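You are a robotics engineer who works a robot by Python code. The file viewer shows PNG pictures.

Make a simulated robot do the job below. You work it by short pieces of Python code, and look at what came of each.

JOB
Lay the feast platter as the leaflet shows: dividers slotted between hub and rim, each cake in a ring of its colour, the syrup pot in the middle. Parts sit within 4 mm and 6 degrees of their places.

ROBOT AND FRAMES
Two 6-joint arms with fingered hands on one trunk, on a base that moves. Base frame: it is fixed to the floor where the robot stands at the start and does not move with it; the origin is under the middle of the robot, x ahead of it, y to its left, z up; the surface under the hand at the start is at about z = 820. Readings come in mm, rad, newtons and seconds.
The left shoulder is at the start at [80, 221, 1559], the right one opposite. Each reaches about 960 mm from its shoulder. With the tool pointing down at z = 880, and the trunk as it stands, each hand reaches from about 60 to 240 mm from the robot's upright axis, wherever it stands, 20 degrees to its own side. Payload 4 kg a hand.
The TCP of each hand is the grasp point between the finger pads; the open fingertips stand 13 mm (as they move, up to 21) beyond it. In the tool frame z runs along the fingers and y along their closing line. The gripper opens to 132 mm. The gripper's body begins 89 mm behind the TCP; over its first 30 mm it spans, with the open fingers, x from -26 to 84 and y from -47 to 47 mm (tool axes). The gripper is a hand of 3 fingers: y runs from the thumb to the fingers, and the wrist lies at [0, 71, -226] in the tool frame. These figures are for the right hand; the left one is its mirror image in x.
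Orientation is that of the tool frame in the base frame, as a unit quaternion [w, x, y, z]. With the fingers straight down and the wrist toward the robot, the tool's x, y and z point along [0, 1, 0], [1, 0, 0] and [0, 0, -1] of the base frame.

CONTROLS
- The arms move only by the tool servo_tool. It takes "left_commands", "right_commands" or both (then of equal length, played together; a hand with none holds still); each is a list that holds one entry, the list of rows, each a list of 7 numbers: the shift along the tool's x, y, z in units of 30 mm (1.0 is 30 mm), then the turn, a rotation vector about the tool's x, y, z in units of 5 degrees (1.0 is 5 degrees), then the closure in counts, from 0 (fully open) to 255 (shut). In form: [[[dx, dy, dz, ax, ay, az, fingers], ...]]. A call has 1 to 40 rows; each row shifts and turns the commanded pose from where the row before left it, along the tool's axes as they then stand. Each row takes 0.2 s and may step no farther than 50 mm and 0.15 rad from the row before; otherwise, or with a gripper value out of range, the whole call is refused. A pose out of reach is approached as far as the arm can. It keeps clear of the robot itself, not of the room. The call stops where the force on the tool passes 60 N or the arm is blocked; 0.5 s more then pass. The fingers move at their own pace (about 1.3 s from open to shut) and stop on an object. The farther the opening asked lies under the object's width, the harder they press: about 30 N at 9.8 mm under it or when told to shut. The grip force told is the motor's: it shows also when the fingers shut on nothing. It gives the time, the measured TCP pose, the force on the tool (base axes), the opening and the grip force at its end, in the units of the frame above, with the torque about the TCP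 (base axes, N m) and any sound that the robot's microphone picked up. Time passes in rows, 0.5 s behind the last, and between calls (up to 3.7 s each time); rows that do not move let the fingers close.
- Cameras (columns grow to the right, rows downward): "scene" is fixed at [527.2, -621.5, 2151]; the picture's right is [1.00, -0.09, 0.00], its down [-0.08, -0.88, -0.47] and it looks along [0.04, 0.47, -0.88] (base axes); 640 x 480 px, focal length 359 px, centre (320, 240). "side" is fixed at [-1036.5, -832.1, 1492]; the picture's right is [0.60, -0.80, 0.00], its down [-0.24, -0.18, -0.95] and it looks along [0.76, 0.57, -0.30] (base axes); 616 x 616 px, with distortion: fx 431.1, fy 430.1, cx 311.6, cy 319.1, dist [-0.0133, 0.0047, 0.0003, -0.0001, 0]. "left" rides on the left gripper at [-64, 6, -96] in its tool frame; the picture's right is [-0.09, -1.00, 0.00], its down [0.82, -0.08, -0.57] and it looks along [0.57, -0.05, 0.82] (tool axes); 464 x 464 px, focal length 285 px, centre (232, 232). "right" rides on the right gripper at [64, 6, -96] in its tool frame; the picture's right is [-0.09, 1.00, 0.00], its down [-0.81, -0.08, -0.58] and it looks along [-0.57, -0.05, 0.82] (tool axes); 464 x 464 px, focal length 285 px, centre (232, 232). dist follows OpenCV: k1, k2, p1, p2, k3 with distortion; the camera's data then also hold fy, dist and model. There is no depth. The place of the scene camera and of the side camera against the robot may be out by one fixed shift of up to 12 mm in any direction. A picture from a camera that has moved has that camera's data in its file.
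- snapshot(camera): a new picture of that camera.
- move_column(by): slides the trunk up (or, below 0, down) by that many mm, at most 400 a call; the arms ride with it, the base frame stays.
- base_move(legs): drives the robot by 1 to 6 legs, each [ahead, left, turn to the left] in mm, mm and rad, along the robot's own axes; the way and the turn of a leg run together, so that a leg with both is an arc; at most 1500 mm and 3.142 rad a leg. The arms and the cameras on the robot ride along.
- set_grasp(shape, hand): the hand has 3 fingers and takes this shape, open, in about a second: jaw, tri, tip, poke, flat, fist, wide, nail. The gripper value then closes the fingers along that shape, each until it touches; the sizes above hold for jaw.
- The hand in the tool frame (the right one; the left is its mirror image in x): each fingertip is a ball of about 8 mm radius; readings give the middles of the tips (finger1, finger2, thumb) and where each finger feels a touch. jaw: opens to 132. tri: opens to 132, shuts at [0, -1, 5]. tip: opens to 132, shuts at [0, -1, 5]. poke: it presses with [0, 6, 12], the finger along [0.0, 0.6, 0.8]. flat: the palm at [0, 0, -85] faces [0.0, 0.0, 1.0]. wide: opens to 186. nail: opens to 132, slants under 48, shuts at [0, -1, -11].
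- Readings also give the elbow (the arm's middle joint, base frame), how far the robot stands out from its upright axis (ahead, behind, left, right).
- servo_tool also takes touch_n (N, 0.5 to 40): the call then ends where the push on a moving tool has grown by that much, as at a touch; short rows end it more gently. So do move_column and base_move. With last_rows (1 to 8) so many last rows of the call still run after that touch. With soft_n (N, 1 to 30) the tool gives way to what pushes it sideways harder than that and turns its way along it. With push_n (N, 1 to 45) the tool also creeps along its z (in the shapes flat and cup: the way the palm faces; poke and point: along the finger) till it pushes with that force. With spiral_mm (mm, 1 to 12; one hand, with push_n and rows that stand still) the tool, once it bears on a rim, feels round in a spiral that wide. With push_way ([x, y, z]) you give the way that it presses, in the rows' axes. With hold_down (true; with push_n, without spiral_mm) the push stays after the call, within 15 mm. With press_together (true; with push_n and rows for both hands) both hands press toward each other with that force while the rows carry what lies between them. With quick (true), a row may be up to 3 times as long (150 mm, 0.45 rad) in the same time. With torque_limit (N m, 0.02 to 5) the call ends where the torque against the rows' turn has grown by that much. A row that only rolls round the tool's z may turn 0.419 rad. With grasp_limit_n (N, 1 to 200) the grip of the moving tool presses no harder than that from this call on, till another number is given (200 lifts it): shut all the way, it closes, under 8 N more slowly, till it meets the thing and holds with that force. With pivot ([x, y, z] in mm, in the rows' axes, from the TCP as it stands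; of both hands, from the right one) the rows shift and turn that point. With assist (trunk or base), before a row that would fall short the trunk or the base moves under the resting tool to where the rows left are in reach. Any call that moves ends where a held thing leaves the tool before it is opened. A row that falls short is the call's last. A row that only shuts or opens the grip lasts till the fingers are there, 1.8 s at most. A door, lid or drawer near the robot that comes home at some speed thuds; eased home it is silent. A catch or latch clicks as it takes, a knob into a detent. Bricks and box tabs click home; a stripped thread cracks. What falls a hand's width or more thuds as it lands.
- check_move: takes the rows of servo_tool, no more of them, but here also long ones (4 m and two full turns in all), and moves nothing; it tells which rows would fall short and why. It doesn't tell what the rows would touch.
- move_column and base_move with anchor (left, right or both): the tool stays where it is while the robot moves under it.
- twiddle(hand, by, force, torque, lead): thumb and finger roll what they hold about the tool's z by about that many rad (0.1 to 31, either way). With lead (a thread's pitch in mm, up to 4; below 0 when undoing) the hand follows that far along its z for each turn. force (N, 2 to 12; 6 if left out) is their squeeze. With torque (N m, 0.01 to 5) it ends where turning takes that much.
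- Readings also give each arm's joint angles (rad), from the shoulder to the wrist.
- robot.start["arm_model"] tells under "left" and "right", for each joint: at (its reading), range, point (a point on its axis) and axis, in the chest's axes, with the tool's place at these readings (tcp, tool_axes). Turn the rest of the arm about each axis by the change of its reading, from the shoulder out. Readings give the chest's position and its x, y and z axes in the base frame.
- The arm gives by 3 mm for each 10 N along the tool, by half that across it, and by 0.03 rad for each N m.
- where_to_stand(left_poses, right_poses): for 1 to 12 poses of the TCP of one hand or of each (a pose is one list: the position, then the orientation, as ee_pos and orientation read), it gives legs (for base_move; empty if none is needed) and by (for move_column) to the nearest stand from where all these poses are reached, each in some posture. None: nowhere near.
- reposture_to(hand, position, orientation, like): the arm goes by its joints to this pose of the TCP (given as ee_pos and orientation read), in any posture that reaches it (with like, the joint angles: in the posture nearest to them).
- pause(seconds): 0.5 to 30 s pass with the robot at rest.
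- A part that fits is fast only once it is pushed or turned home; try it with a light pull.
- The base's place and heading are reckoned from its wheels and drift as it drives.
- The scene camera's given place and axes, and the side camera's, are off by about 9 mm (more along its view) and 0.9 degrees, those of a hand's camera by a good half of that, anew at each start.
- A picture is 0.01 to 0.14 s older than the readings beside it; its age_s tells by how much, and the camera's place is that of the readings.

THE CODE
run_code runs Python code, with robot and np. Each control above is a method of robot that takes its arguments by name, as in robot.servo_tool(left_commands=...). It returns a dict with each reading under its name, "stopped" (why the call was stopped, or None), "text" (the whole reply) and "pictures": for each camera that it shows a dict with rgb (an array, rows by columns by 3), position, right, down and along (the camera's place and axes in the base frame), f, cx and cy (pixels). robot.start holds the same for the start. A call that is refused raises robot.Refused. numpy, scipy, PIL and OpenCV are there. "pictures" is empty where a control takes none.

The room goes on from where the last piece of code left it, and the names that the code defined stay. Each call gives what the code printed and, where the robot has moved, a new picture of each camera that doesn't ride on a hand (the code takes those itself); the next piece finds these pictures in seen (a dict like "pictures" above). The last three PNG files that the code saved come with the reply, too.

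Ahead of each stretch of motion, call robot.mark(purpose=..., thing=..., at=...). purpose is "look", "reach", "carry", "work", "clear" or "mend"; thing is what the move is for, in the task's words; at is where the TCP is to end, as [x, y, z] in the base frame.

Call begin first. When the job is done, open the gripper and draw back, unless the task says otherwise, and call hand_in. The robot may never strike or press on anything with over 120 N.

Request:
begin()

```text
The code runs in /workdir/runs/start0.
time_s: 0.0
left_ee_pos: [600.4, 220.6, 942.3]
left_orientation: [-0.001, 0.707, 0.707, 0.0]
left_wrist_force: [-0.1, 0.2, 0.1]
left_ft_torque: [-0.02, -0.03, -0.03]
left_opening: 131.9
left_grasp_force: 0.2
left_shape: jaw
left_fingertips: [[-11.6, 74.6, 5.2], [12.4, 73.9, 5.2], [0.2, -75.2, 4.3]]
left_joint angles: [0.0, 0.681, 0.0, 0.641, 0.0, -2.018, 0.0]
left_elbow: [346.0, 223.5, 1289.5]
right_ee_pos: [446.9, -630.0, 941.2]
right_orientation: [0.0, 0.707, 0.707, 0.001]
right_wrist_force: [-0.1, 0.7, -0.2]
right_ft_torque: [-0.01, -0.02, -0.06]
right_opening: 131.9
right_grasp_force: 0.1
right_shape: jaw
right_fingertips: [[12.2, 73.9, 5.1], [-11.6, 74.4, 4.8], [0.4, -75.7, 4.2]]
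right_joint angles: [0.754, 0.738, 0.0, 0.527, -0.466, -1.789, -0.731]
right_elbow: [284.6, -412.6, 1309.1]
trunk travel left (down, up): [-812.0, 28.0]
robot x, y, heading: [2.8, 0.7, -0.001]
stands out: [726.0, 290.0, 291.0, 684.0]
chest position: [5.9, -2.2, 1557.5]
chest axes: [[1.0, 0.0, -0.0032], [0.0, 1.0, 0.0012], [0.0032, -0.0012, 1.0]]
at 0 s; pictures: scene, side
```

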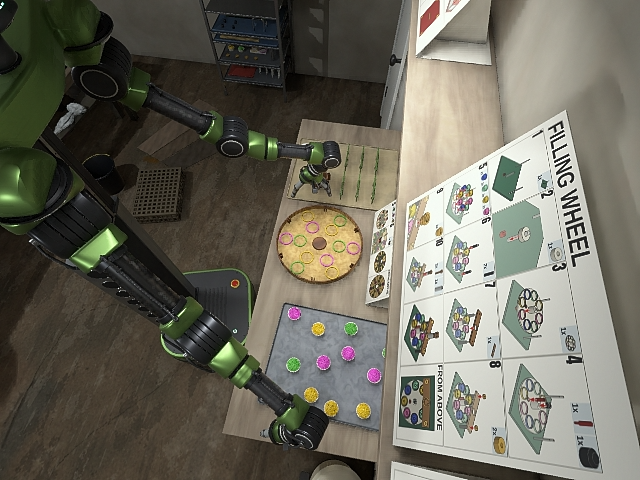

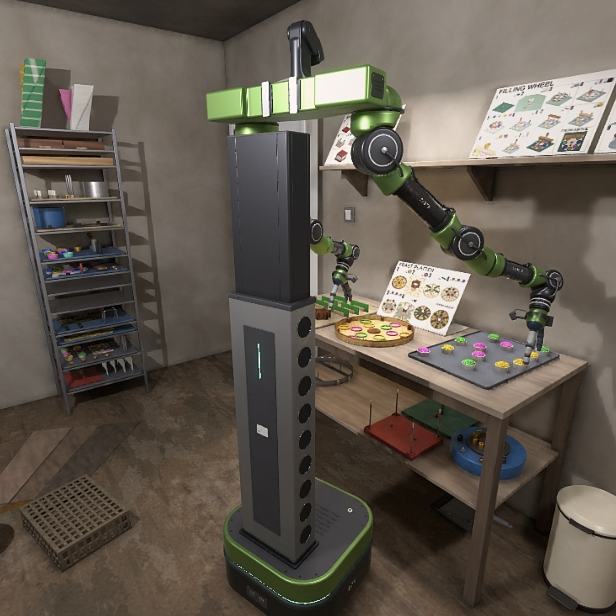

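```python
from PIL import Image
import numpy as np, cv2, json
print(robot.start.keys())
for k,v in robot.start['pictures'].items():
    print(k,{a:(b if a!='rgb' else b.shape) for a,b in v.items()})
print(robot.start['arm_model'])
def save(rgb,name,box=None,s=1):
    im=Image.fromarray(rgb)
    if box: im=im.crop(box)
    im=im.resize((int(im.width*s),int(im.height*s)),Image.LANCZOS)
    im.save(name)
sc=robot.start['pictures']['scene']; sd=robot.start['pictures']['side']
save(sc['rgb'],'a.png',(240,120,420,440),4)
L=robot.snapshot(camera='left'); R=robot.snapshot(camera='right')
print(L.keys(), L['text'])
l0=L['pictures']['left']; r0=R['pictures']['right']
save(l0['rgb'],'l.png',None,2); save(r0['rgb'],'r.png',None,2)
```

```text
dict_keys(['stopped', 'text', 'time_s', 'left_ee_pos', 'left_orientation', 'left_wrist_force', 'left_ft_torque', 'left_opening', 'left_grasp_force', 'left_shape', 'left_fingertips', 'left_joint angles', 'left_elbow', 'right_ee_pos', 'right_orientation', 'right_wrist_force', 'right_ft_torque', 'right_opening', 'right_grasp_force', 'right_shape', 'right_fingertips', 'right_joint angles', 'right_elbow', 'trunk travel left (down, up)', 'robot x, y, heading', 'stands out', 'chest position', 'chest axes', 'pictures', 'arm_model'])
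scene {'position': array([ 527.2, -621.5, 2151. ]), 'right': array([ 0.9957, -0.0923,  0.    ]), 'down': array([-0.0816, -0.8799, -0.4681]), 'along': array([ 0.0432,  0.4661, -0.8837]), 'f': 359.3, 'cx': 320.0, 'cy': 240.0, 'age_s': 0.041, 'rgb': (480, 640, 3)}
right {'position': array([ 452.7, -567.4, 1037.5]), 'right': array([ 0.9957, -0.0928, -0.0023]), 'down': array([-0.0747, -0.8157,  0.5736]), 'along': array([-0.0551, -0.571 , -0.8191]), 'f': 284.7, 'cx': 232.0, 'cy': 232.0, 'age_s': 0.029, 'rgb': (464, 464, 3)}
left {'position': array([ 605.6,  155.8, 1038.4]), 'right': array([-0.9956, -0.094 ,  0.0012]), 'down': array([-0.076 ,  0.8136,  0.5764]), 'along': array([-0.0552,  0.5739, -0.8171]), 'f': 284.7, 'cx': 232.0, 'cy': 232.0, 'age_s': 0.042, 'rgb': (464, 464, 3)}
side {'position': array([-1036.5,  -832.1,  1492. ]), 'right': array([ 0.6003, -0.7998,  0.    ]), 'down': array([-0.2382, -0.1788, -0.9546]), 'along': array([ 0.7635,  0.573 , -0.2979]), 'f': 431.1, 'cx': 311.6, 'cy': 319.1, 'fy': 430.1, 'dist': array([-0.0133,  0.0047,  0.0003, -0.0001,  0.    ]), 'model': 'radial', 'age_s': 0.031, 'rgb': (616, 616, 3)}
{'left': {'at': [0.00035, 0.68033, 0.0, 0.64088, 0.0, -2.01743, -0.00035], 'range': [[-1.8675, 1.8675], [-1.15192, 2.16421], [0.0, 0.0], [0.03491, 2.56563], [-2.86234, 2.86234], [-2.00713, 2.00713], [-3.00197, 3.00197]], 'point': [[74.7, 222.8, 103.7], [75.0, 222.6, 0.1], [146.1, 222.6, -87.1], [341.3, 222.4, -266.7], [438.1, 222.4, -330.2], [663.7, 222.4, -386.9], [619.0, 222.3, -440.8]], 'axis': [[-0.0032, 0.0012, 1.0], [0.0003, -1.0, 0.0012], [0.0, 0.0, 0.0], [0.0003, -1.0, 0.0012], [-0.9698, -0.0001, 0.2439], [0.0003, -1.0, 0.0011], [0.6389, 0.0011, 0.7693]], 'slides': [False, False, False, False, False, False, False], 'tcp': [594.1, 222.1, -612.9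], 'tool_axes': [[-0.0001, 1.0, -0.0013], [1.0, 0.0001, 0.0051], [0.0051, -0.0013, -1.0]]}, 'right': {'at': [0.75363, 0.73862, 0.0, 0.52726, -0.46583, -1.78809, -0.73199], 'range': [[-1.8675, 1.8675], [-1.15192, 2.16421], [0.0, 0.0], [0.03491, 2.56563], [-2.86234, 2.86234], [-2.00713, 2.00713], [-3.00197, 3.00197]], 'point': [[74.7, -218.9, 104.2], [75.0, -219.0, 0.6], [130.5, -270.9, -82.3], [280.4, -411.3, -250.2], [348.4, -475.0, -319.0], [510.4, -626.8, -388.1], [465.7, -626.9, -442.0]], 'axis': [[0.0032, -0.0012, -1.0], [-0.6842, -0.7293, -0.0013], [0.0, 0.0, 0.0], [-0.6842, -0.7293, -0.0013], [0.6966, -0.653, -0.2973], [-0.5143, -0.7433, 0.4277], [-0.6387, -0.0008, -0.7694]], 'slides': [False, False, False, False, False, False, False], 'tcp': [440.9, -627.1, -614.1], 'tool_axes': [[0.0001, 1.0, -0.0011], [1.0, -0.0001, 0.0053], [0.0053, -0.0011, -1.0]]}}
dict_keys(['stopped', 'text', 'taken', 'pictures']) taken
at 0 s; pictures: a.png, l.png, r.png
```

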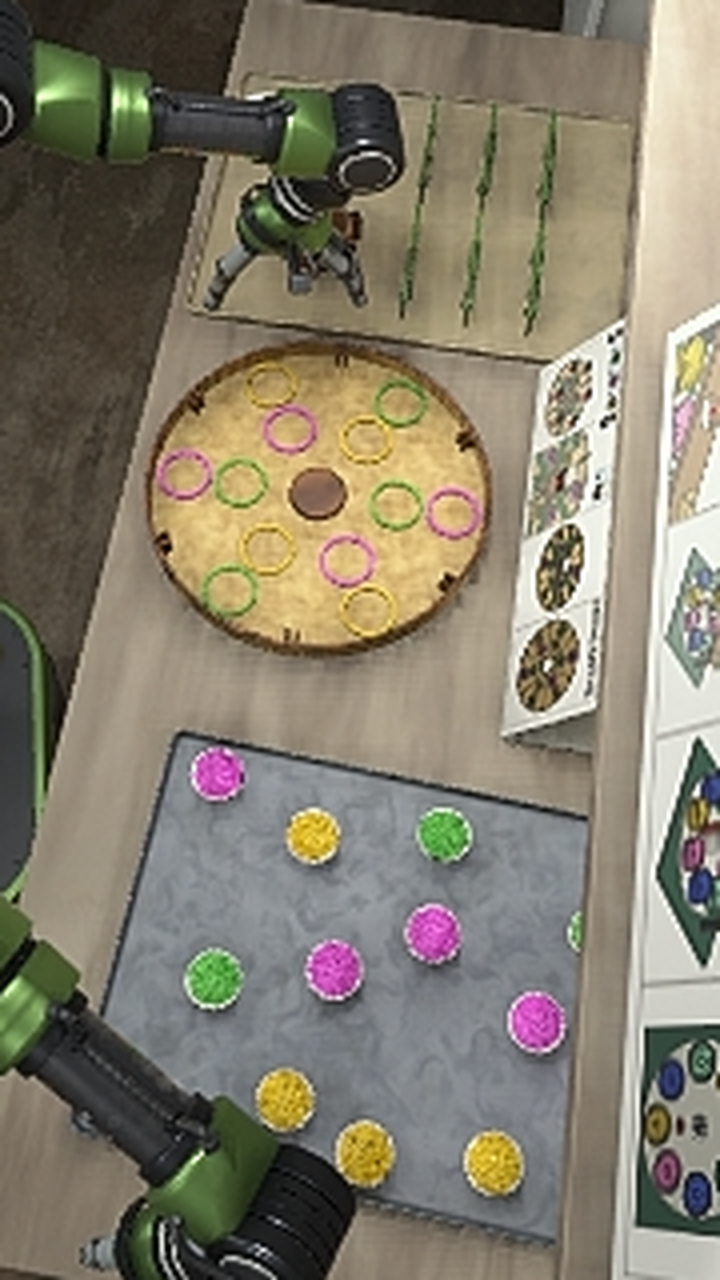

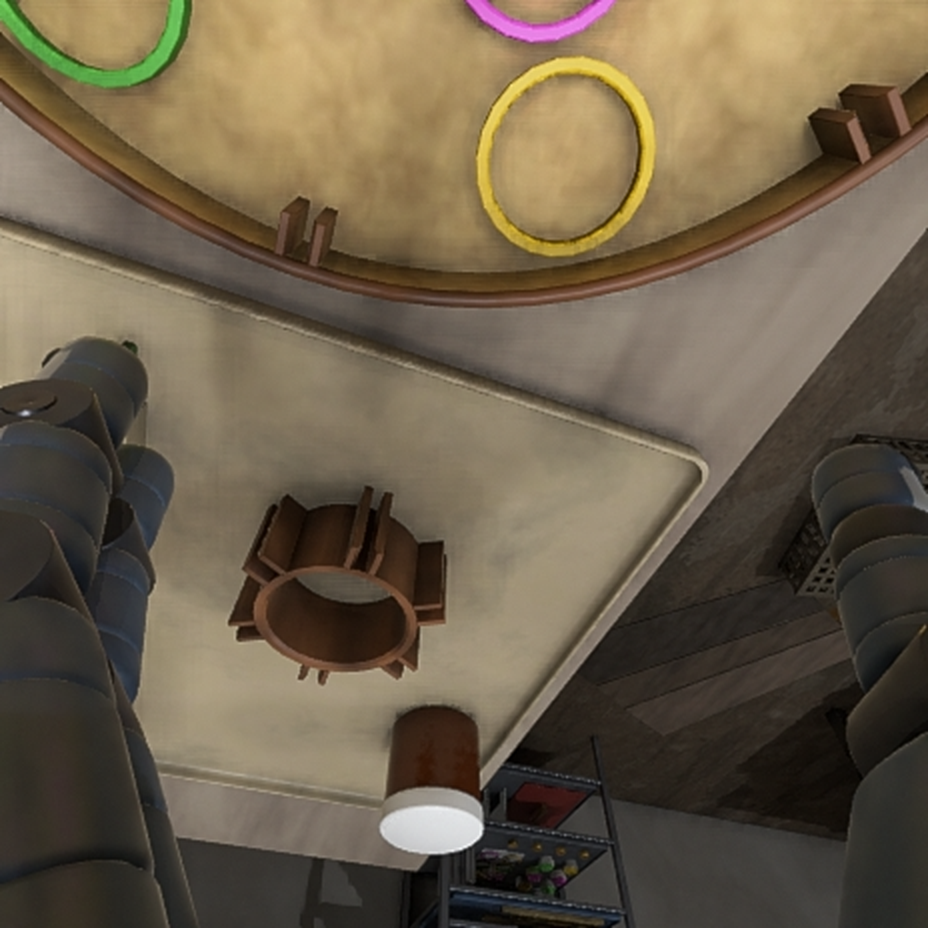

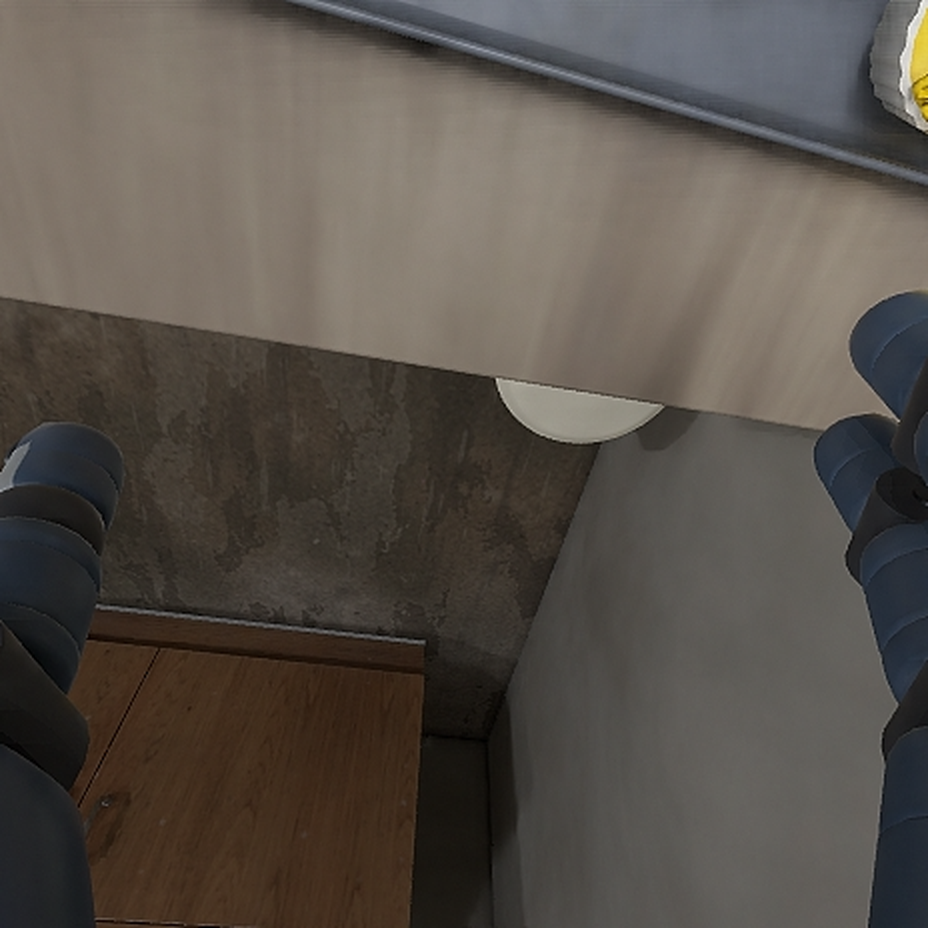

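```python
save(sd['rgb'],'a.png',(370,250,480,345),10)
save(sd['rgb'],'b.png',(300,240,600,400),4)
im=Image.fromarray(sc['rgb']).crop((360,195,402,312)).rotate(90,expand=True); im=im.resize((im.width*10,im.height*10),Image.LANCZOS); im.save('c.png')
```

```text
at 0 s; pictures: a.png, b.png, c.png
```

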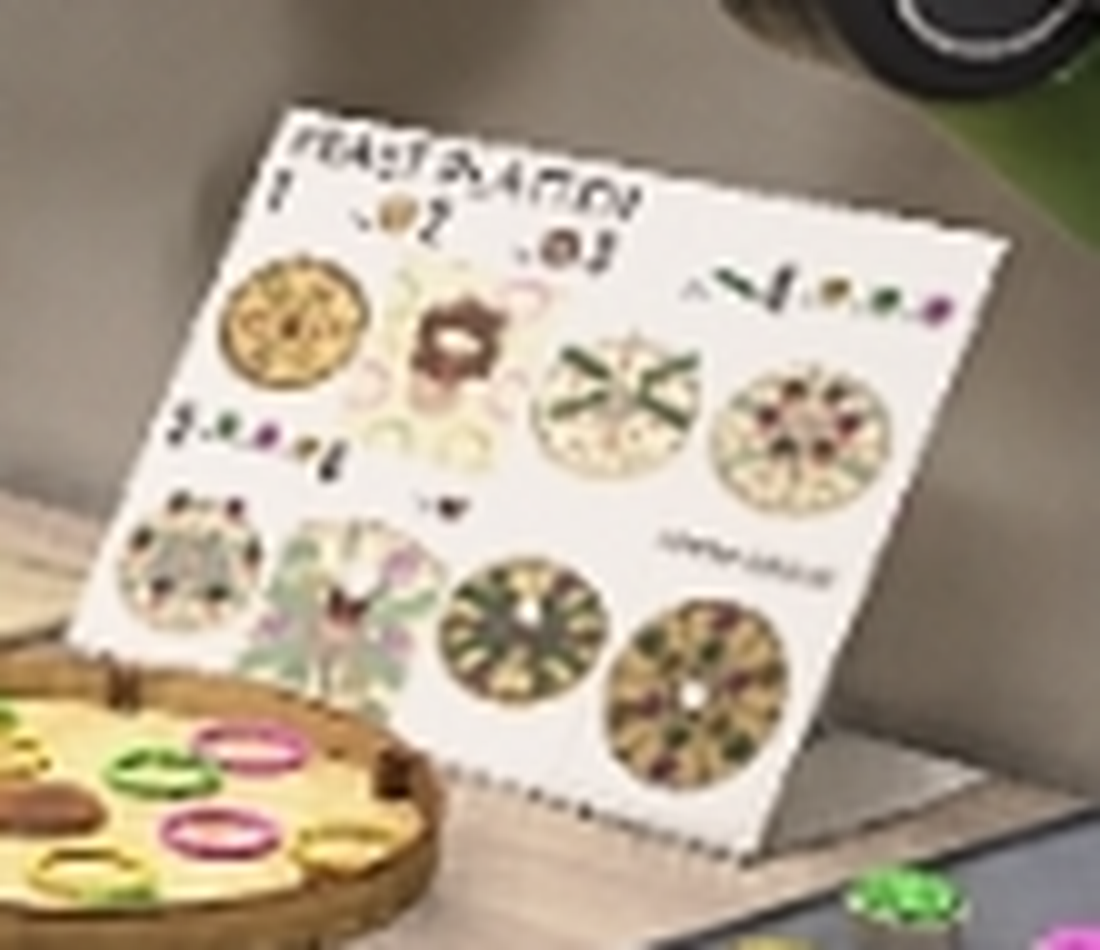

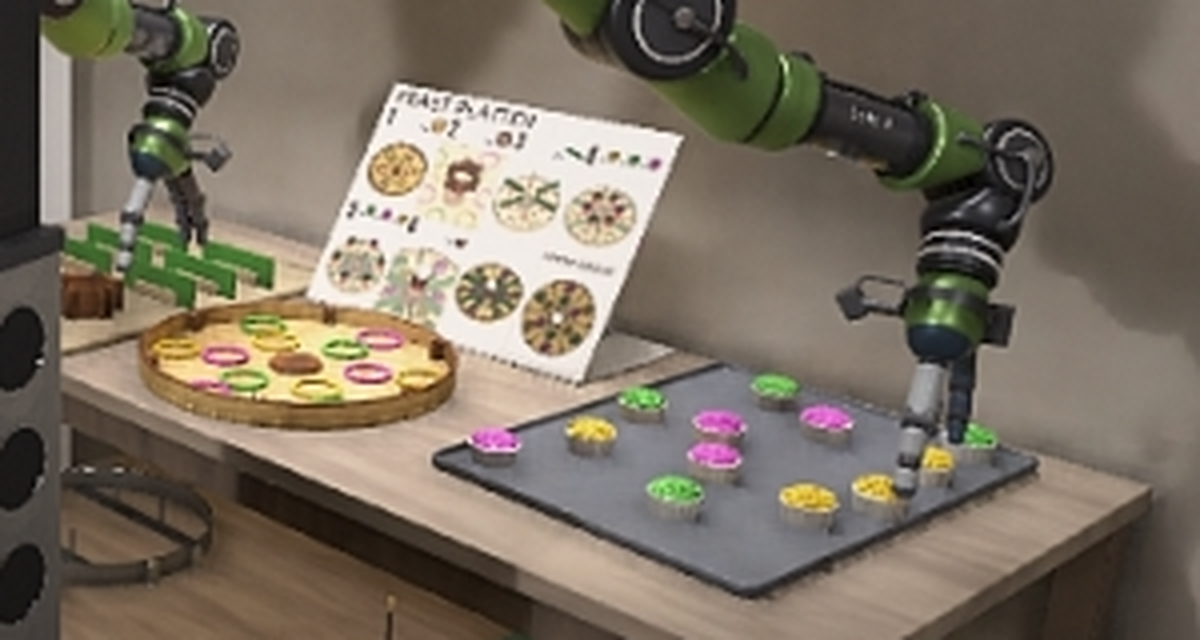

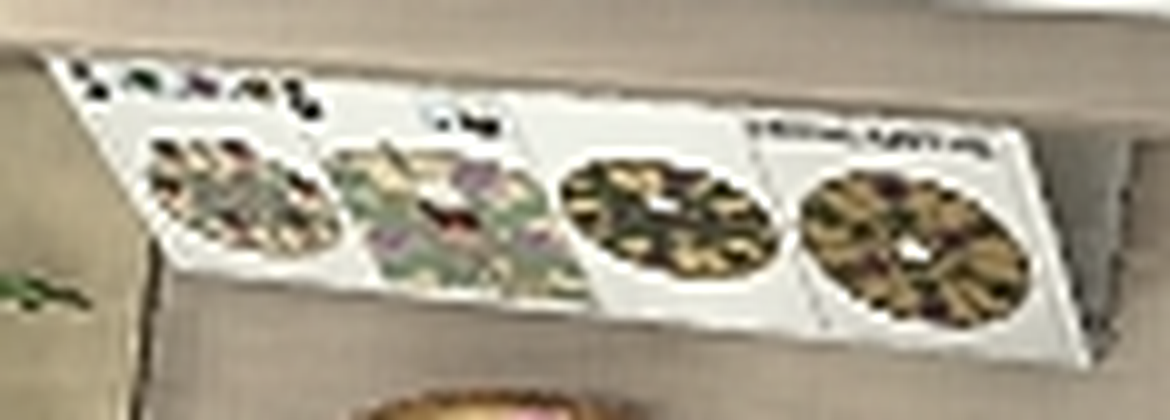

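```python
from scipy.spatial.transform import Rotation as Rot
from scipy.optimize import least_squares
np.set_printoptions(precision=1,suppress=True,linewidth=150)
def ray(c,u,v):
    x=(u-c['cx'])/c['f']; y=(v-c['cy'])/c.get('fy',c['f'])
    if 'dist' in c:
        K=np.array([[c['f'],0,c['cx']],[0,c['fy'],c['cy']],[0,0,1]])
        x,y=cv2.undistortPoints(np.array([[[u,v]]],float),K,np.array(c['dist']))[0,0]
    d=np.array(c['along'])+x*np.array(c['right'])+y*np.array(c['down'])
    return np.array(c['position'],float),d/np.linalg.norm(d)
def onz(c,u,v,z):
    o,d=ray(c,u,v); return o+d*(z-o[2])/d[2]
def proj(c,P):
    P=np.atleast_2d(P)-c['position']
    z=P@c['along']; x=P@c['right']/z; y=P@c['down']/z
    if 'dist' in c:
        k1,k2,p1,p2,k3=c['dist']; r2=x*x+y*y; s=1+k1*r2+k2*r2*r2
        x,y=x*s+2*p1*x*y+p2*(r2+2*x*x), y*s+p1*(r2+2*y*y)+2*p2*x*y
    return np.c_[c['cx']+c['f']*x,c['cy']+c.get('fy',c['f'])*y]
def tri(obs):
    A=np.zeros((3,3));b=np.zeros(3)
    for c,u,v in obs:
        o,d=ray(c,u,v);M=np.eye(3)-np.outer(d,d);A+=M;b+=M@o
    P=np.linalg.solve(A,b)
    return P,[np.linalg.norm(np.cross(P-ray(*o)[0],ray(*o)[1])) for o in obs]
def A(u,v): return (240+u/4,120+v/4)
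def B(u,v): return (300+u/4,240+v/4)
pairs={'ctr':((318,492),(296,361)),'m1':((217,773),(495,438)),'y1':((313,835),(590,430)),'g1':((443,833),(642,398)),'m2':((433,933),(719,421)),'m3':((334,968),(715,454)),'g2':((213,978),(675,489)),'m4':((536,1021),(826,416)),'y2':((285,1098),(808,496)),'y3':((365,1152),(878,486)),'traycorner':((178,735),(436,460)),'leafcorner':((503,738),(580,381))}
for k,(a,b) in pairs.items():
    P,e=tri([(sc,*A(*a)),(sd,*B(*b))]); print(k,P,np.array(e),onz(sc,*A(*a),835))
for k,p in {'rimL':(147,490),'rimR':(492,500),'rimT':(320,340),'rimB':(318,652),'d1a':(403,315),'d1b':(436,98),'d2a':(466,323),'d2b':(494,104),'d3a':(528,333),'d3b':(554,113)}.items():
    print(k,onz(sc,*A(*p),845))
for k,p in {'hubtop':(335,617),'pottop':(432,827),'ringY':(566,156),'slotA':(308,235),'slotB':(865,120)}.items():
    print(k,[onz(l0,p[0]/2,p[1]/2,z) for z in (825,845,865)])
```

```text
ctr [586.7  38.9 871.9] [0.8 0.8] [588.2  58.9 835. ]
m1 [ 469.6 -243.2  882.8] [1.6 1.6] [ 467.  -227.2  835. ]
y1 [ 550.8 -307.   881. ] [2.2 2.2] [ 551.2 -293.3  835. ]
g1 [ 665.4 -318.1  884. ] [3.7 3.7] [ 670.  -302.5  835. ]
m2 [ 645.5 -401.9  883.5] [3.5 3.5] [ 649.4 -389.9  835. ]
m3 [ 558.7 -423.2  881.5] [4.3 4.3] [ 559.  -411.4  835. ]
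g2 [ 455.8 -420.   879.3] [2.8 2.8] [ 452.7 -410.   835. ]
m4 [ 721.8 -482.3  884.3] [5.5 5.5] [ 728.5 -471.3  835. ]
y2 [ 509.  -520.1  880.1] [4. 4.] [ 507.6 -512.4  835. ]
y3 [ 569.5 -565.6  880.6] [3.9 3.9] [ 570.4 -559.7  835. ]
traycorner [ 434.9 -198.2  860.6] [2.6 2.6] [ 432.4 -187.1  835. ]
leafcorner [ 734.3 -229.9  864.1] [2.6 2.6] [ 738.4 -218.4  835. ]
rimL [413.5  72.2 845. ]
rimR [763.7  28.1 845. ]
rimT [606.9 238.4 845. ]
rimB [ 571.7 -119.9  845. ]
d1a [700.4 262.5 845. ]
d1b [777.  569.7 845. ]
d2a [767.6 245.7 845. ]
d2b [844.8 553.9 845. ]
d3a [832.9 226.5 845. ]
d3b [913.7 533.4 845. ]
hubtop [array([653.9, 417.9, 825. ]), array([649.4, 393.4, 845. ]), array([644.8, 368.8, 865. ])]
pottop [array([583. , 676.8, 825. ]), array([585.1, 627.9, 845. ]), array([587.2, 579.1, 865. ])]
ringY [array([569.2, 177.9, 825. ]), array([572.6, 175.8, 845. ]), array([576. , 173.8, 865. ])]
slotA [array([656.1, 211.2, 825. ]), array([651.3, 206. , 845. ]), array([646.6, 200.8, 865. ])]
slotB [array([475.4, 158.8, 825. ]), array([487.6, 158.5, 845. ]), array([499.8, 158.2, 865. ])]
at 0 s; pictures: none, as the robot has not moved
```

```python
from PIL import ImageDraw
def Rq(q): return Rot.from_quat([q[1],q[2],q[3],q[0]]).as_matrix()
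st=robot.start
def tips(r,h): return np.array(r[h+'_ee_pos'])+np.array(r[h+'_fingertips'])@Rq(r[h+'_orientation']).T
def zoom(c,box,s,pts=None,name=None,col='red',grid=False):
    im=Image.fromarray(c['rgb']).crop(box); im=im.resize((int(im.width*s),int(im.height*s)),Image.BICUBIC)
    d=ImageDraw.Draw(im)
    if pts is not None:
        for u,v in proj(c,pts):
            x=(u-box[0])*s;y=(v-box[1])*s
            d.ellipse((x-2,y-2,x+2,y+2),fill=col)
    if name: im.save(name)
    return im
def cat(ims,name):
    W=sum(i.width for i in ims);H=max(i.height for i in ims)
    o=Image.new('RGB',(W,H));x=0
    for i in ims: o.paste(i,(x,0));x+=i.width
    o.save(name)
TL=tips(st,'left');TR=tips(st,'right')
print(TL,TR,proj(sc,TL),proj(sc,TR),proj(sd,TL),proj(sd,TR),sep='\n')
cat([zoom(sc,(280,150,350,220),9,TL),zoom(sc,(250,385,320,455),9,TR)],'a.png')
cat([zoom(sd,(305,260,375,330),9,TL),zoom(sd,(500,305,570,375),9,TR)],'b.png')
cat([zoom(l0,(0,0,464,464),1.5,TL),zoom(r0,(0,0,464,464),1.5,TR)],'c.png')
```

```text
[[675.  209.  937. ]
 [674.3 233.  937. ]
 [525.2 220.8 938.1]]
[[ 520.8 -617.8  936.2]
 [ 521.3 -641.6  936.5]
 [ 371.2 -629.6  936.9]]
[[337.3 197.2]
 [336.4 192.4]
 [300.4 197.5]]
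[[317.8 429.1]
 [318.6 438.2]
 [267.7 438.9]]
[[352.2 305.8]
 [347.9 305. ]
 [332.6 312.2]]
[[533.6 354.3]
 [541.3 355.8]
 [528.  369.2]]
at 0 s; pictures: a.png, b.png, c.png
```

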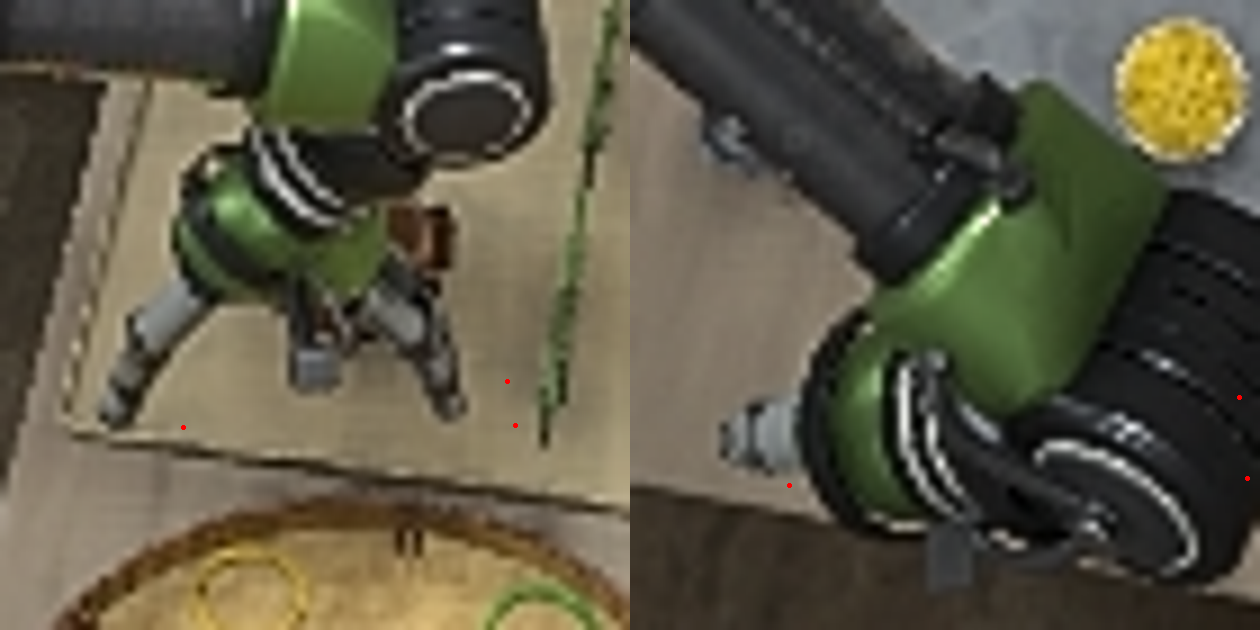

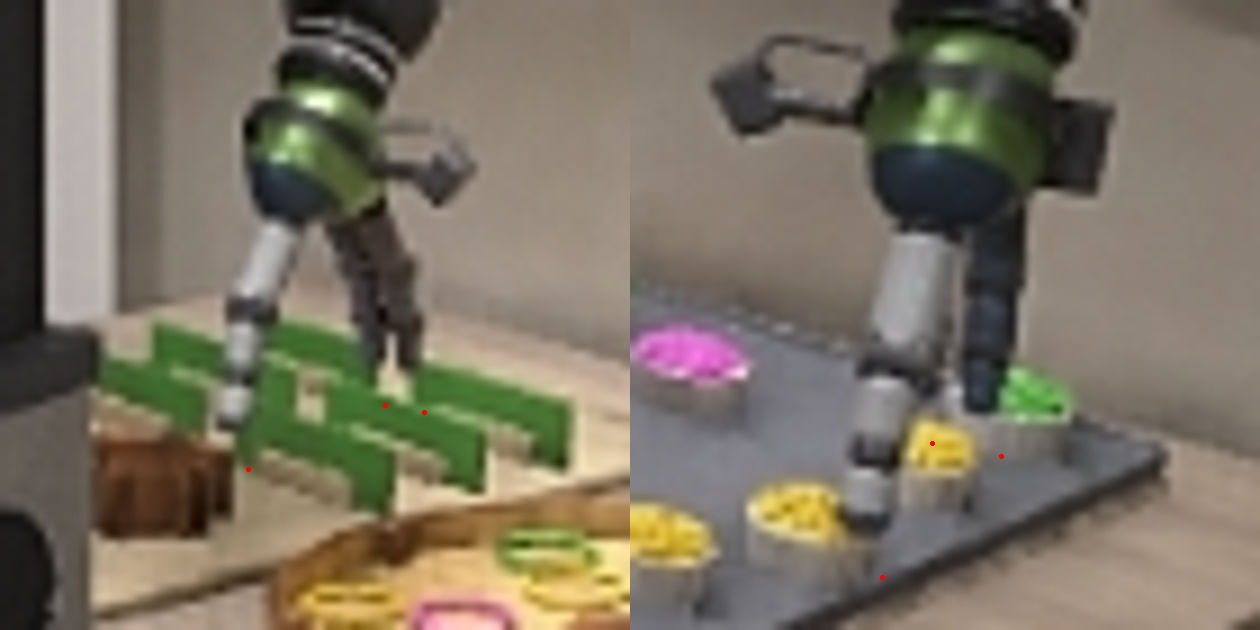

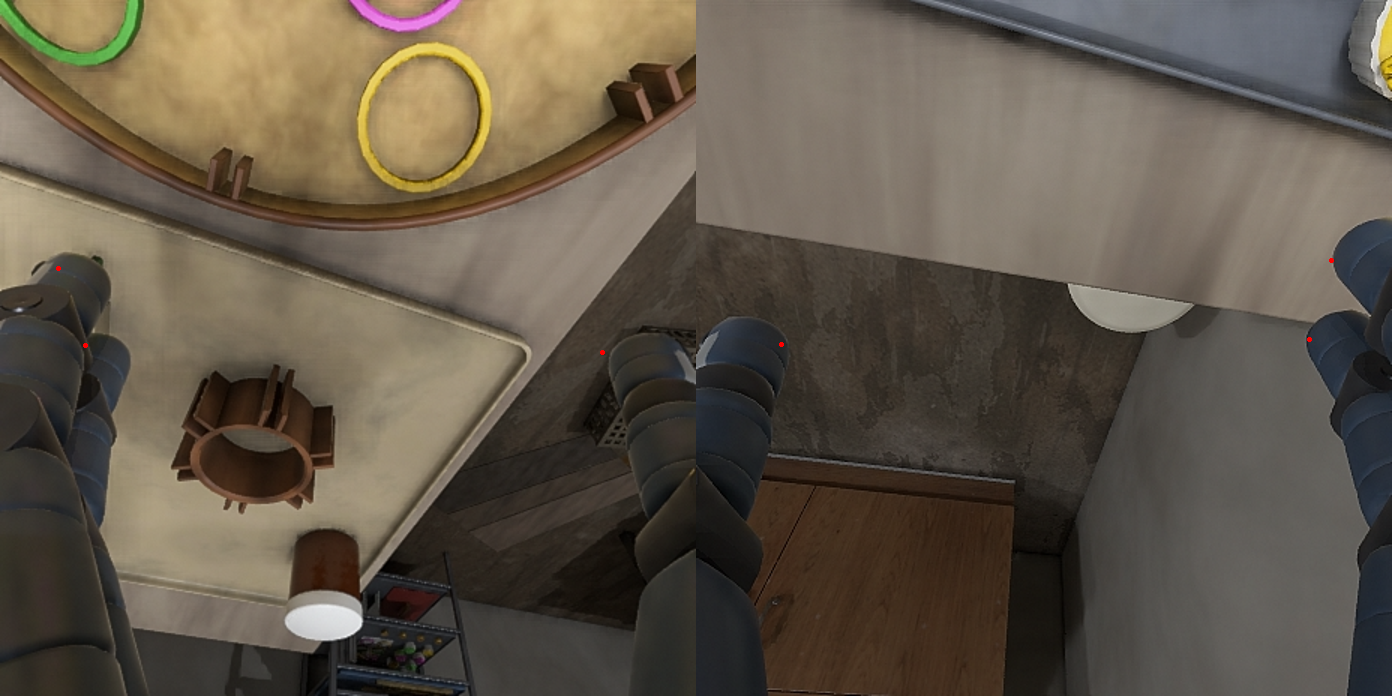

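```python
zoom(sc,(270,198,370,290),10,name='a.png')
zoom(sd,(300,280,420,352),10,name='b.png')
zoom(sd,(400,315,600,400),6,name='c.png')
```

```text
at 0 s; pictures: a.png, b.png, c.png
```

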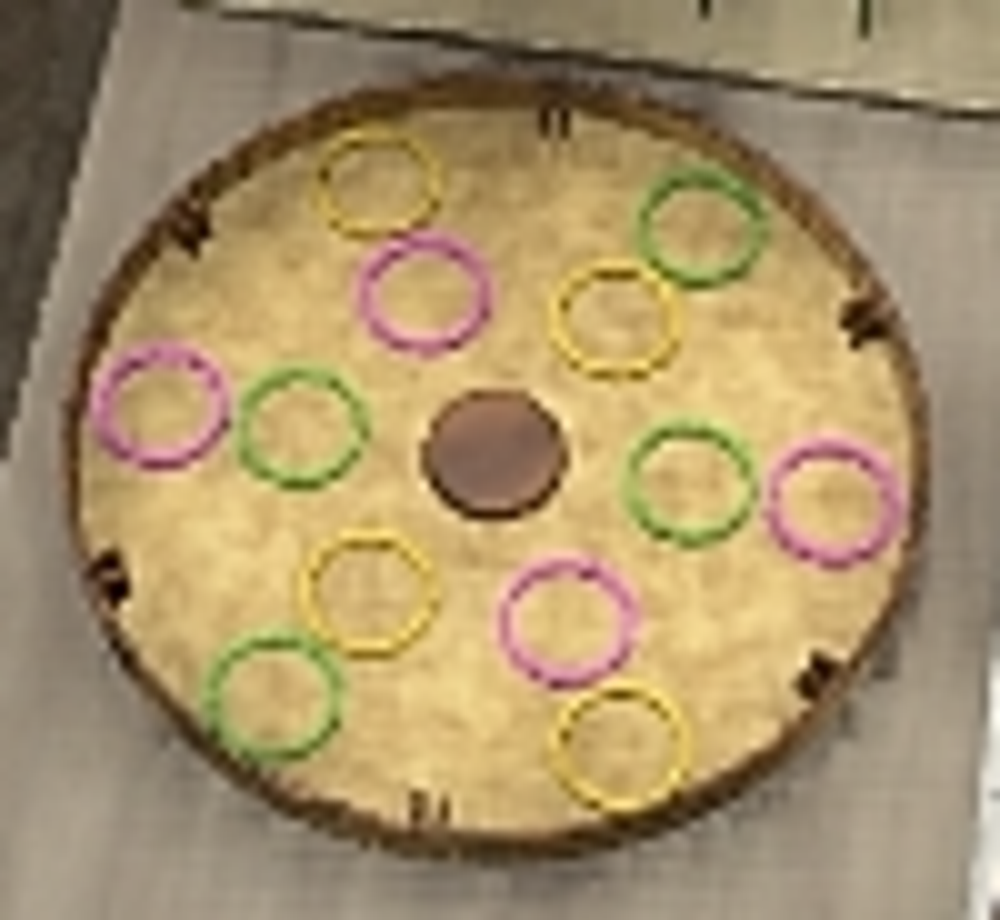

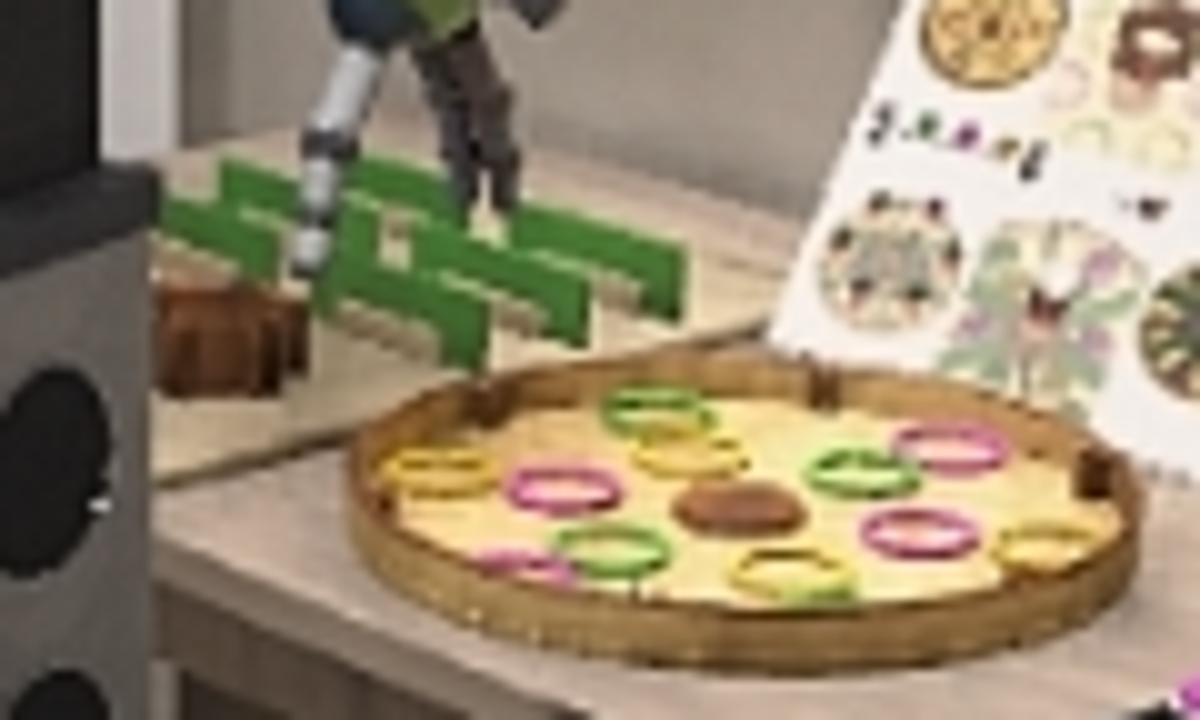

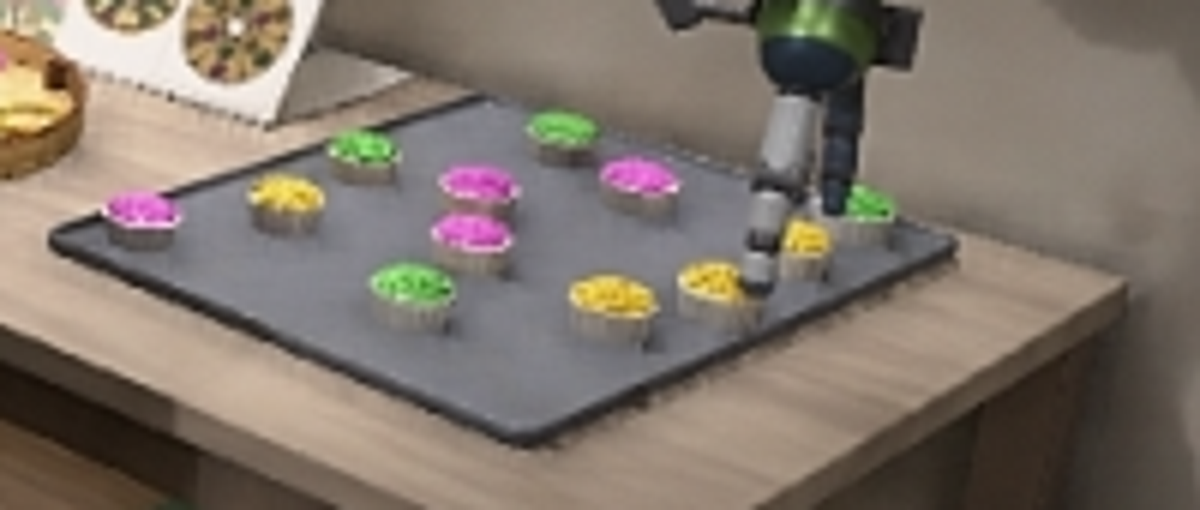

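```python
def corr(c,p):
    # p: 3 rot (rad, camera frame), 3 trans (mm, camera frame)
    M=np.c_[c['right'],c['down'],c['along']]
    U,_,Vt=np.linalg.svd(M); M=U@Vt
    M2=M@Rot.from_rotvec(p[:3]).as_matrix()
    d=dict(c); d['right'],d['down'],d['along']=M2.T; d['position']=np.array(c['position'])+M@p[3:6]
    return d
S1=lambda u,v:(270+u/10,198+v/10); S2=lambda u,v:(300+u/10,280+v/10); S3=lambda u,v:(400+u/6,315+v/6)
ring_sc={(0,0):(690,485),(0,1):(832,503),(1,0):(617,320),(1,1):(701,228),(2,0):(425,295),(2,1):(378,184),(3,0):(303,428),(3,1):(162,406),(4,0):(369,594),(4,1):(275,697),(5,0):(568,622),(5,1):(621,748)}
ring_sd={(0,0):(865,470),(0,1):(952,443),(1,0):(690,455),(1,1):(657,410),(2,0):(565,487),(2,1):(442,467),(3,0):(611,547),(4,0):(790,572),(5,0):(920,530),(5,1):(1050,545)}
cake_obs={'m1':((217,773),(142,212)),'y1':((313,835),(286,195)),'g1':((443,833),(363,150)),'m2':((433,933),(479,185)),'m3':((334,968),(472,233)),'g2':((213,978),(413,286)),'m4':((536,1021),(640,178)),'y2':((285,1098),(613,298)),'y3':((365,1152),(720,283)),'y4':((494,1162),(795,238))}
def ringpos(pl,k,j): 
    a=pl[3]+k*np.pi/3; R=pl[4+j]; return np.array([pl[0]+R*np.cos(a),pl[1]+R*np.sin(a),pl[2]])
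def res(x):
    c1=corr(sc,x[0:6]);c2=corr(sd,x[6:12]);pl=x[12:18];zc=x[18];c3=corr(l0,x[19:25]);r=[]
    for (k,j),p in ring_sc.items(): r+=list((proj(c1,ringpos(pl,k,j))[0]-S1(*p))/.3)
    for (k,j),p in ring_sd.items(): r+=list((proj(c2,ringpos(pl,k,j))[0]-S2(*p))/.4)
    r+=list((proj(c3,ringpos(pl,2,1))[0]-(283,80))/2)
    for i,(n,(a,b)) in enumerate(cake_obs.items()):
        P=[x[25+2*i],x[26+2*i],zc]
        r+=list((proj(c1,P)[0]-A(*a))/.3)+list((proj(c2,P)[0]-S3(*b))/.5)
    for c,P,p in [(c1,TL[2],(292.6,195.6)),(c1,TL[0],(330.2,194.8)),(c1,TR[2],(262,434.1)),(c2,TL[2],(330.6,306.7)),(c2,TL[1],(346.3,299.8)),(c2,TL[0],(350.3,300.2)),(c2,TR[2],(526.4,362.6)),(c2,TR[1],(539.4,349.4))]:
        r+=list((proj(c,P)[0]-p)/.7)
    for o in (0,6): r+=list(x[o:o+3]/.012)+list(x[o+3:o+6]/10)
    r+=list(x[19:22]/.008)+list(x[22:25]/4)
    return np.array(r)
x0=np.r_[np.zeros(12),611,55,830,-.24,80,138,850,np.zeros(6),np.concatenate([onz(sc,*A(*a),850)[:2] for a,b in cake_obs.values()])]
s=least_squares(res,x0,x_scale='jac'); x=s.x
print(np.sqrt(np.mean(s.fun**2)),np.degrees(x[0:3]),x[3:6],np.degrees(x[6:9]),x[9:12],x[12:18],np.degrees(x[15]),x[18],np.degrees(x[19:22]),x[22:25])
psc=x[0:6];psd=x[6:12];SC=corr(sc,psc);SD=corr(sd,psd)
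cakes0={n:x[25+2*i:27+2*i] for i,n in enumerate(cake_obs)}
cakes0['g3']=onz(SD,*S3(563,130),x[18])[:2];cakes0['g4']=onz(SD,*S3(862,205),x[18])[:2]
print(cakes0)
for k,p in {'d1a':(403,315),'d1b':(436,98),'d2a':(466,323),'d2b':(494,104),'d3a':(528,333),'d3b':(554,113)}.items():
    print(k,onz(SC,*A(*p),825 if 'a' in k else 860))
print('leaflet',[onz(SD,370+u/10,250+v/10,820) for u,v in [(68,640),(755,860),(990,772)]])
print('table',[onz(SC,*p,820) for p in [(301,119),(222,433)]],onz(SD,588,362,820),onz(SD,500,412,820))
```

```text
0.436243492537793 [-0.3  0.7  0.4] [  8.8   3.2 -13.4] [-0.6  0.   0.2] [7.7 5.7 7.9] [614.7  42.8 833.9  -0.3  81.7 140.7] -14.915130670403396 848.5907946566442 [ 0.  -0.2 -0.1] [-5.8 -0.5  0.7]
{'m1': array([ 489.9, -245.6]), 'y1': array([ 572.9, -311.9]), 'g1': array([ 691.3, -322.6]), 'm2': array([ 669.7, -409.1]), 'm3': array([ 579.4, -429.9]), 'g2': array([ 473.4, -427.1]), 'm4': array([ 747.8, -491.5]), 'y2': array([ 526.8, -529.7]), 'y3': array([ 588.9, -577.4]), 'y4': array([ 694.2, -596.7]), 'g3': array([ 813.4, -424.6]), 'g4': array([ 781.8, -622.4])}
d1a [733. 261. 825.]
d1b [807.5 541.  860. ]
d2a [801.5 243.5 825. ]
d2b [874.7 525.  860. ]
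d3a [868.1 223.5 825. ]
d3b [943.2 504.4 860. ]
leaflet [array([890., 178., 820.]), array([ 777. , -229.9,  820. ]), array([ 961.3, -275.7,  820. ])]
table [array([595.7, 770.3, 820. ]), array([ 224.4, -613. ,  820. ])] [ 818.4 -774.7  820. ] [ 226.1 -601.9  820. ]
at 0 s; pictures: none, as the robot has not moved
```

```python
def plane(c,p,q):
    o,d1=ray(c,*p);_,d2=ray(c,*q);n=np.cross(d1,d2);n/=np.linalg.norm(n);return n,n@o
n1,b1=plane(SC,(403,130),(378,430));n2,b2=plane(SD,(340,167),(610,157))
for y in (-600,0,500): print('shelf',np.linalg.solve(np.array([n1,n2,[0,1,0]]),[b1,b2,y]))
# leaflet top: same x-y direction as its base
for (u,v),base in [((290,105),(890,178)),((1008,240),(777,-230))]:
    o,d=ray(SD,370+u/10,250+v/10); t=np.array([np.sin(np.radians(15)),np.cos(np.radians(15))])
    k=((np.array(base)-o[:2])@t)/(d[:2]@t); print('leaf top',o+k*d)
def Rdown(yaw):  # tool y points at angle yaw (deg) in the base plane
    a=np.radians(yaw); y=np.array([np.cos(a),np.sin(a),0]); z=np.array([0,0,-1.]); return np.c_[np.cross(y,z),y,z]
def quat(R): q=Rot.from_matrix(R).as_quat(); return [q[3],q[0],q[1],q[2]]
def pose(p,yaw): return list(map(float,p))+list(map(float,quat(Rdown(yaw))))
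LP=[pose((655,390,850),-15),pose((924,440,850),-15),pose((884,289,850),-15),pose((590,590,850),-15),pose((615,43,850),-15),pose((588,-60,850),-15),pose((690,-32,850),45),pose((716,70,850),-75),pose((513,16,850),-75),pose((540,118,850),45),pose((924,440,950),-15)]
RP=[pose((813,-425,840),-15),pose((782,-622,840),-15),pose((751,7,845),75),pose((577,179,845),15),pose((715,142,845),-45),pose((473,-427,840),0),pose((479,79,845),75),pose((594,122,845),105),pose((672,101,845),45)]
print(robot.where_to_stand(left_poses=LP)['text']);print(robot.where_to_stand(right_poses=RP)['text']);print(robot.where_to_stand(left_poses=LP,right_poses=RP)['text'])
zoom(sd,(200,280,616,616),3,name='a.png')
```

```text
shelf [ 638.6 -600.  1551.1]
shelf [ 806.4    0.  1550.5]
shelf [ 946.2  500.  1550. ]
leaf top [1034.8  139.2 1084.1]
leaf top [ 920.1 -268.4 1082.7]
legs: None
by: None
legs: None
by: None
legs: None
by: None
at 0 s; pictures: scene, side, a.png
```

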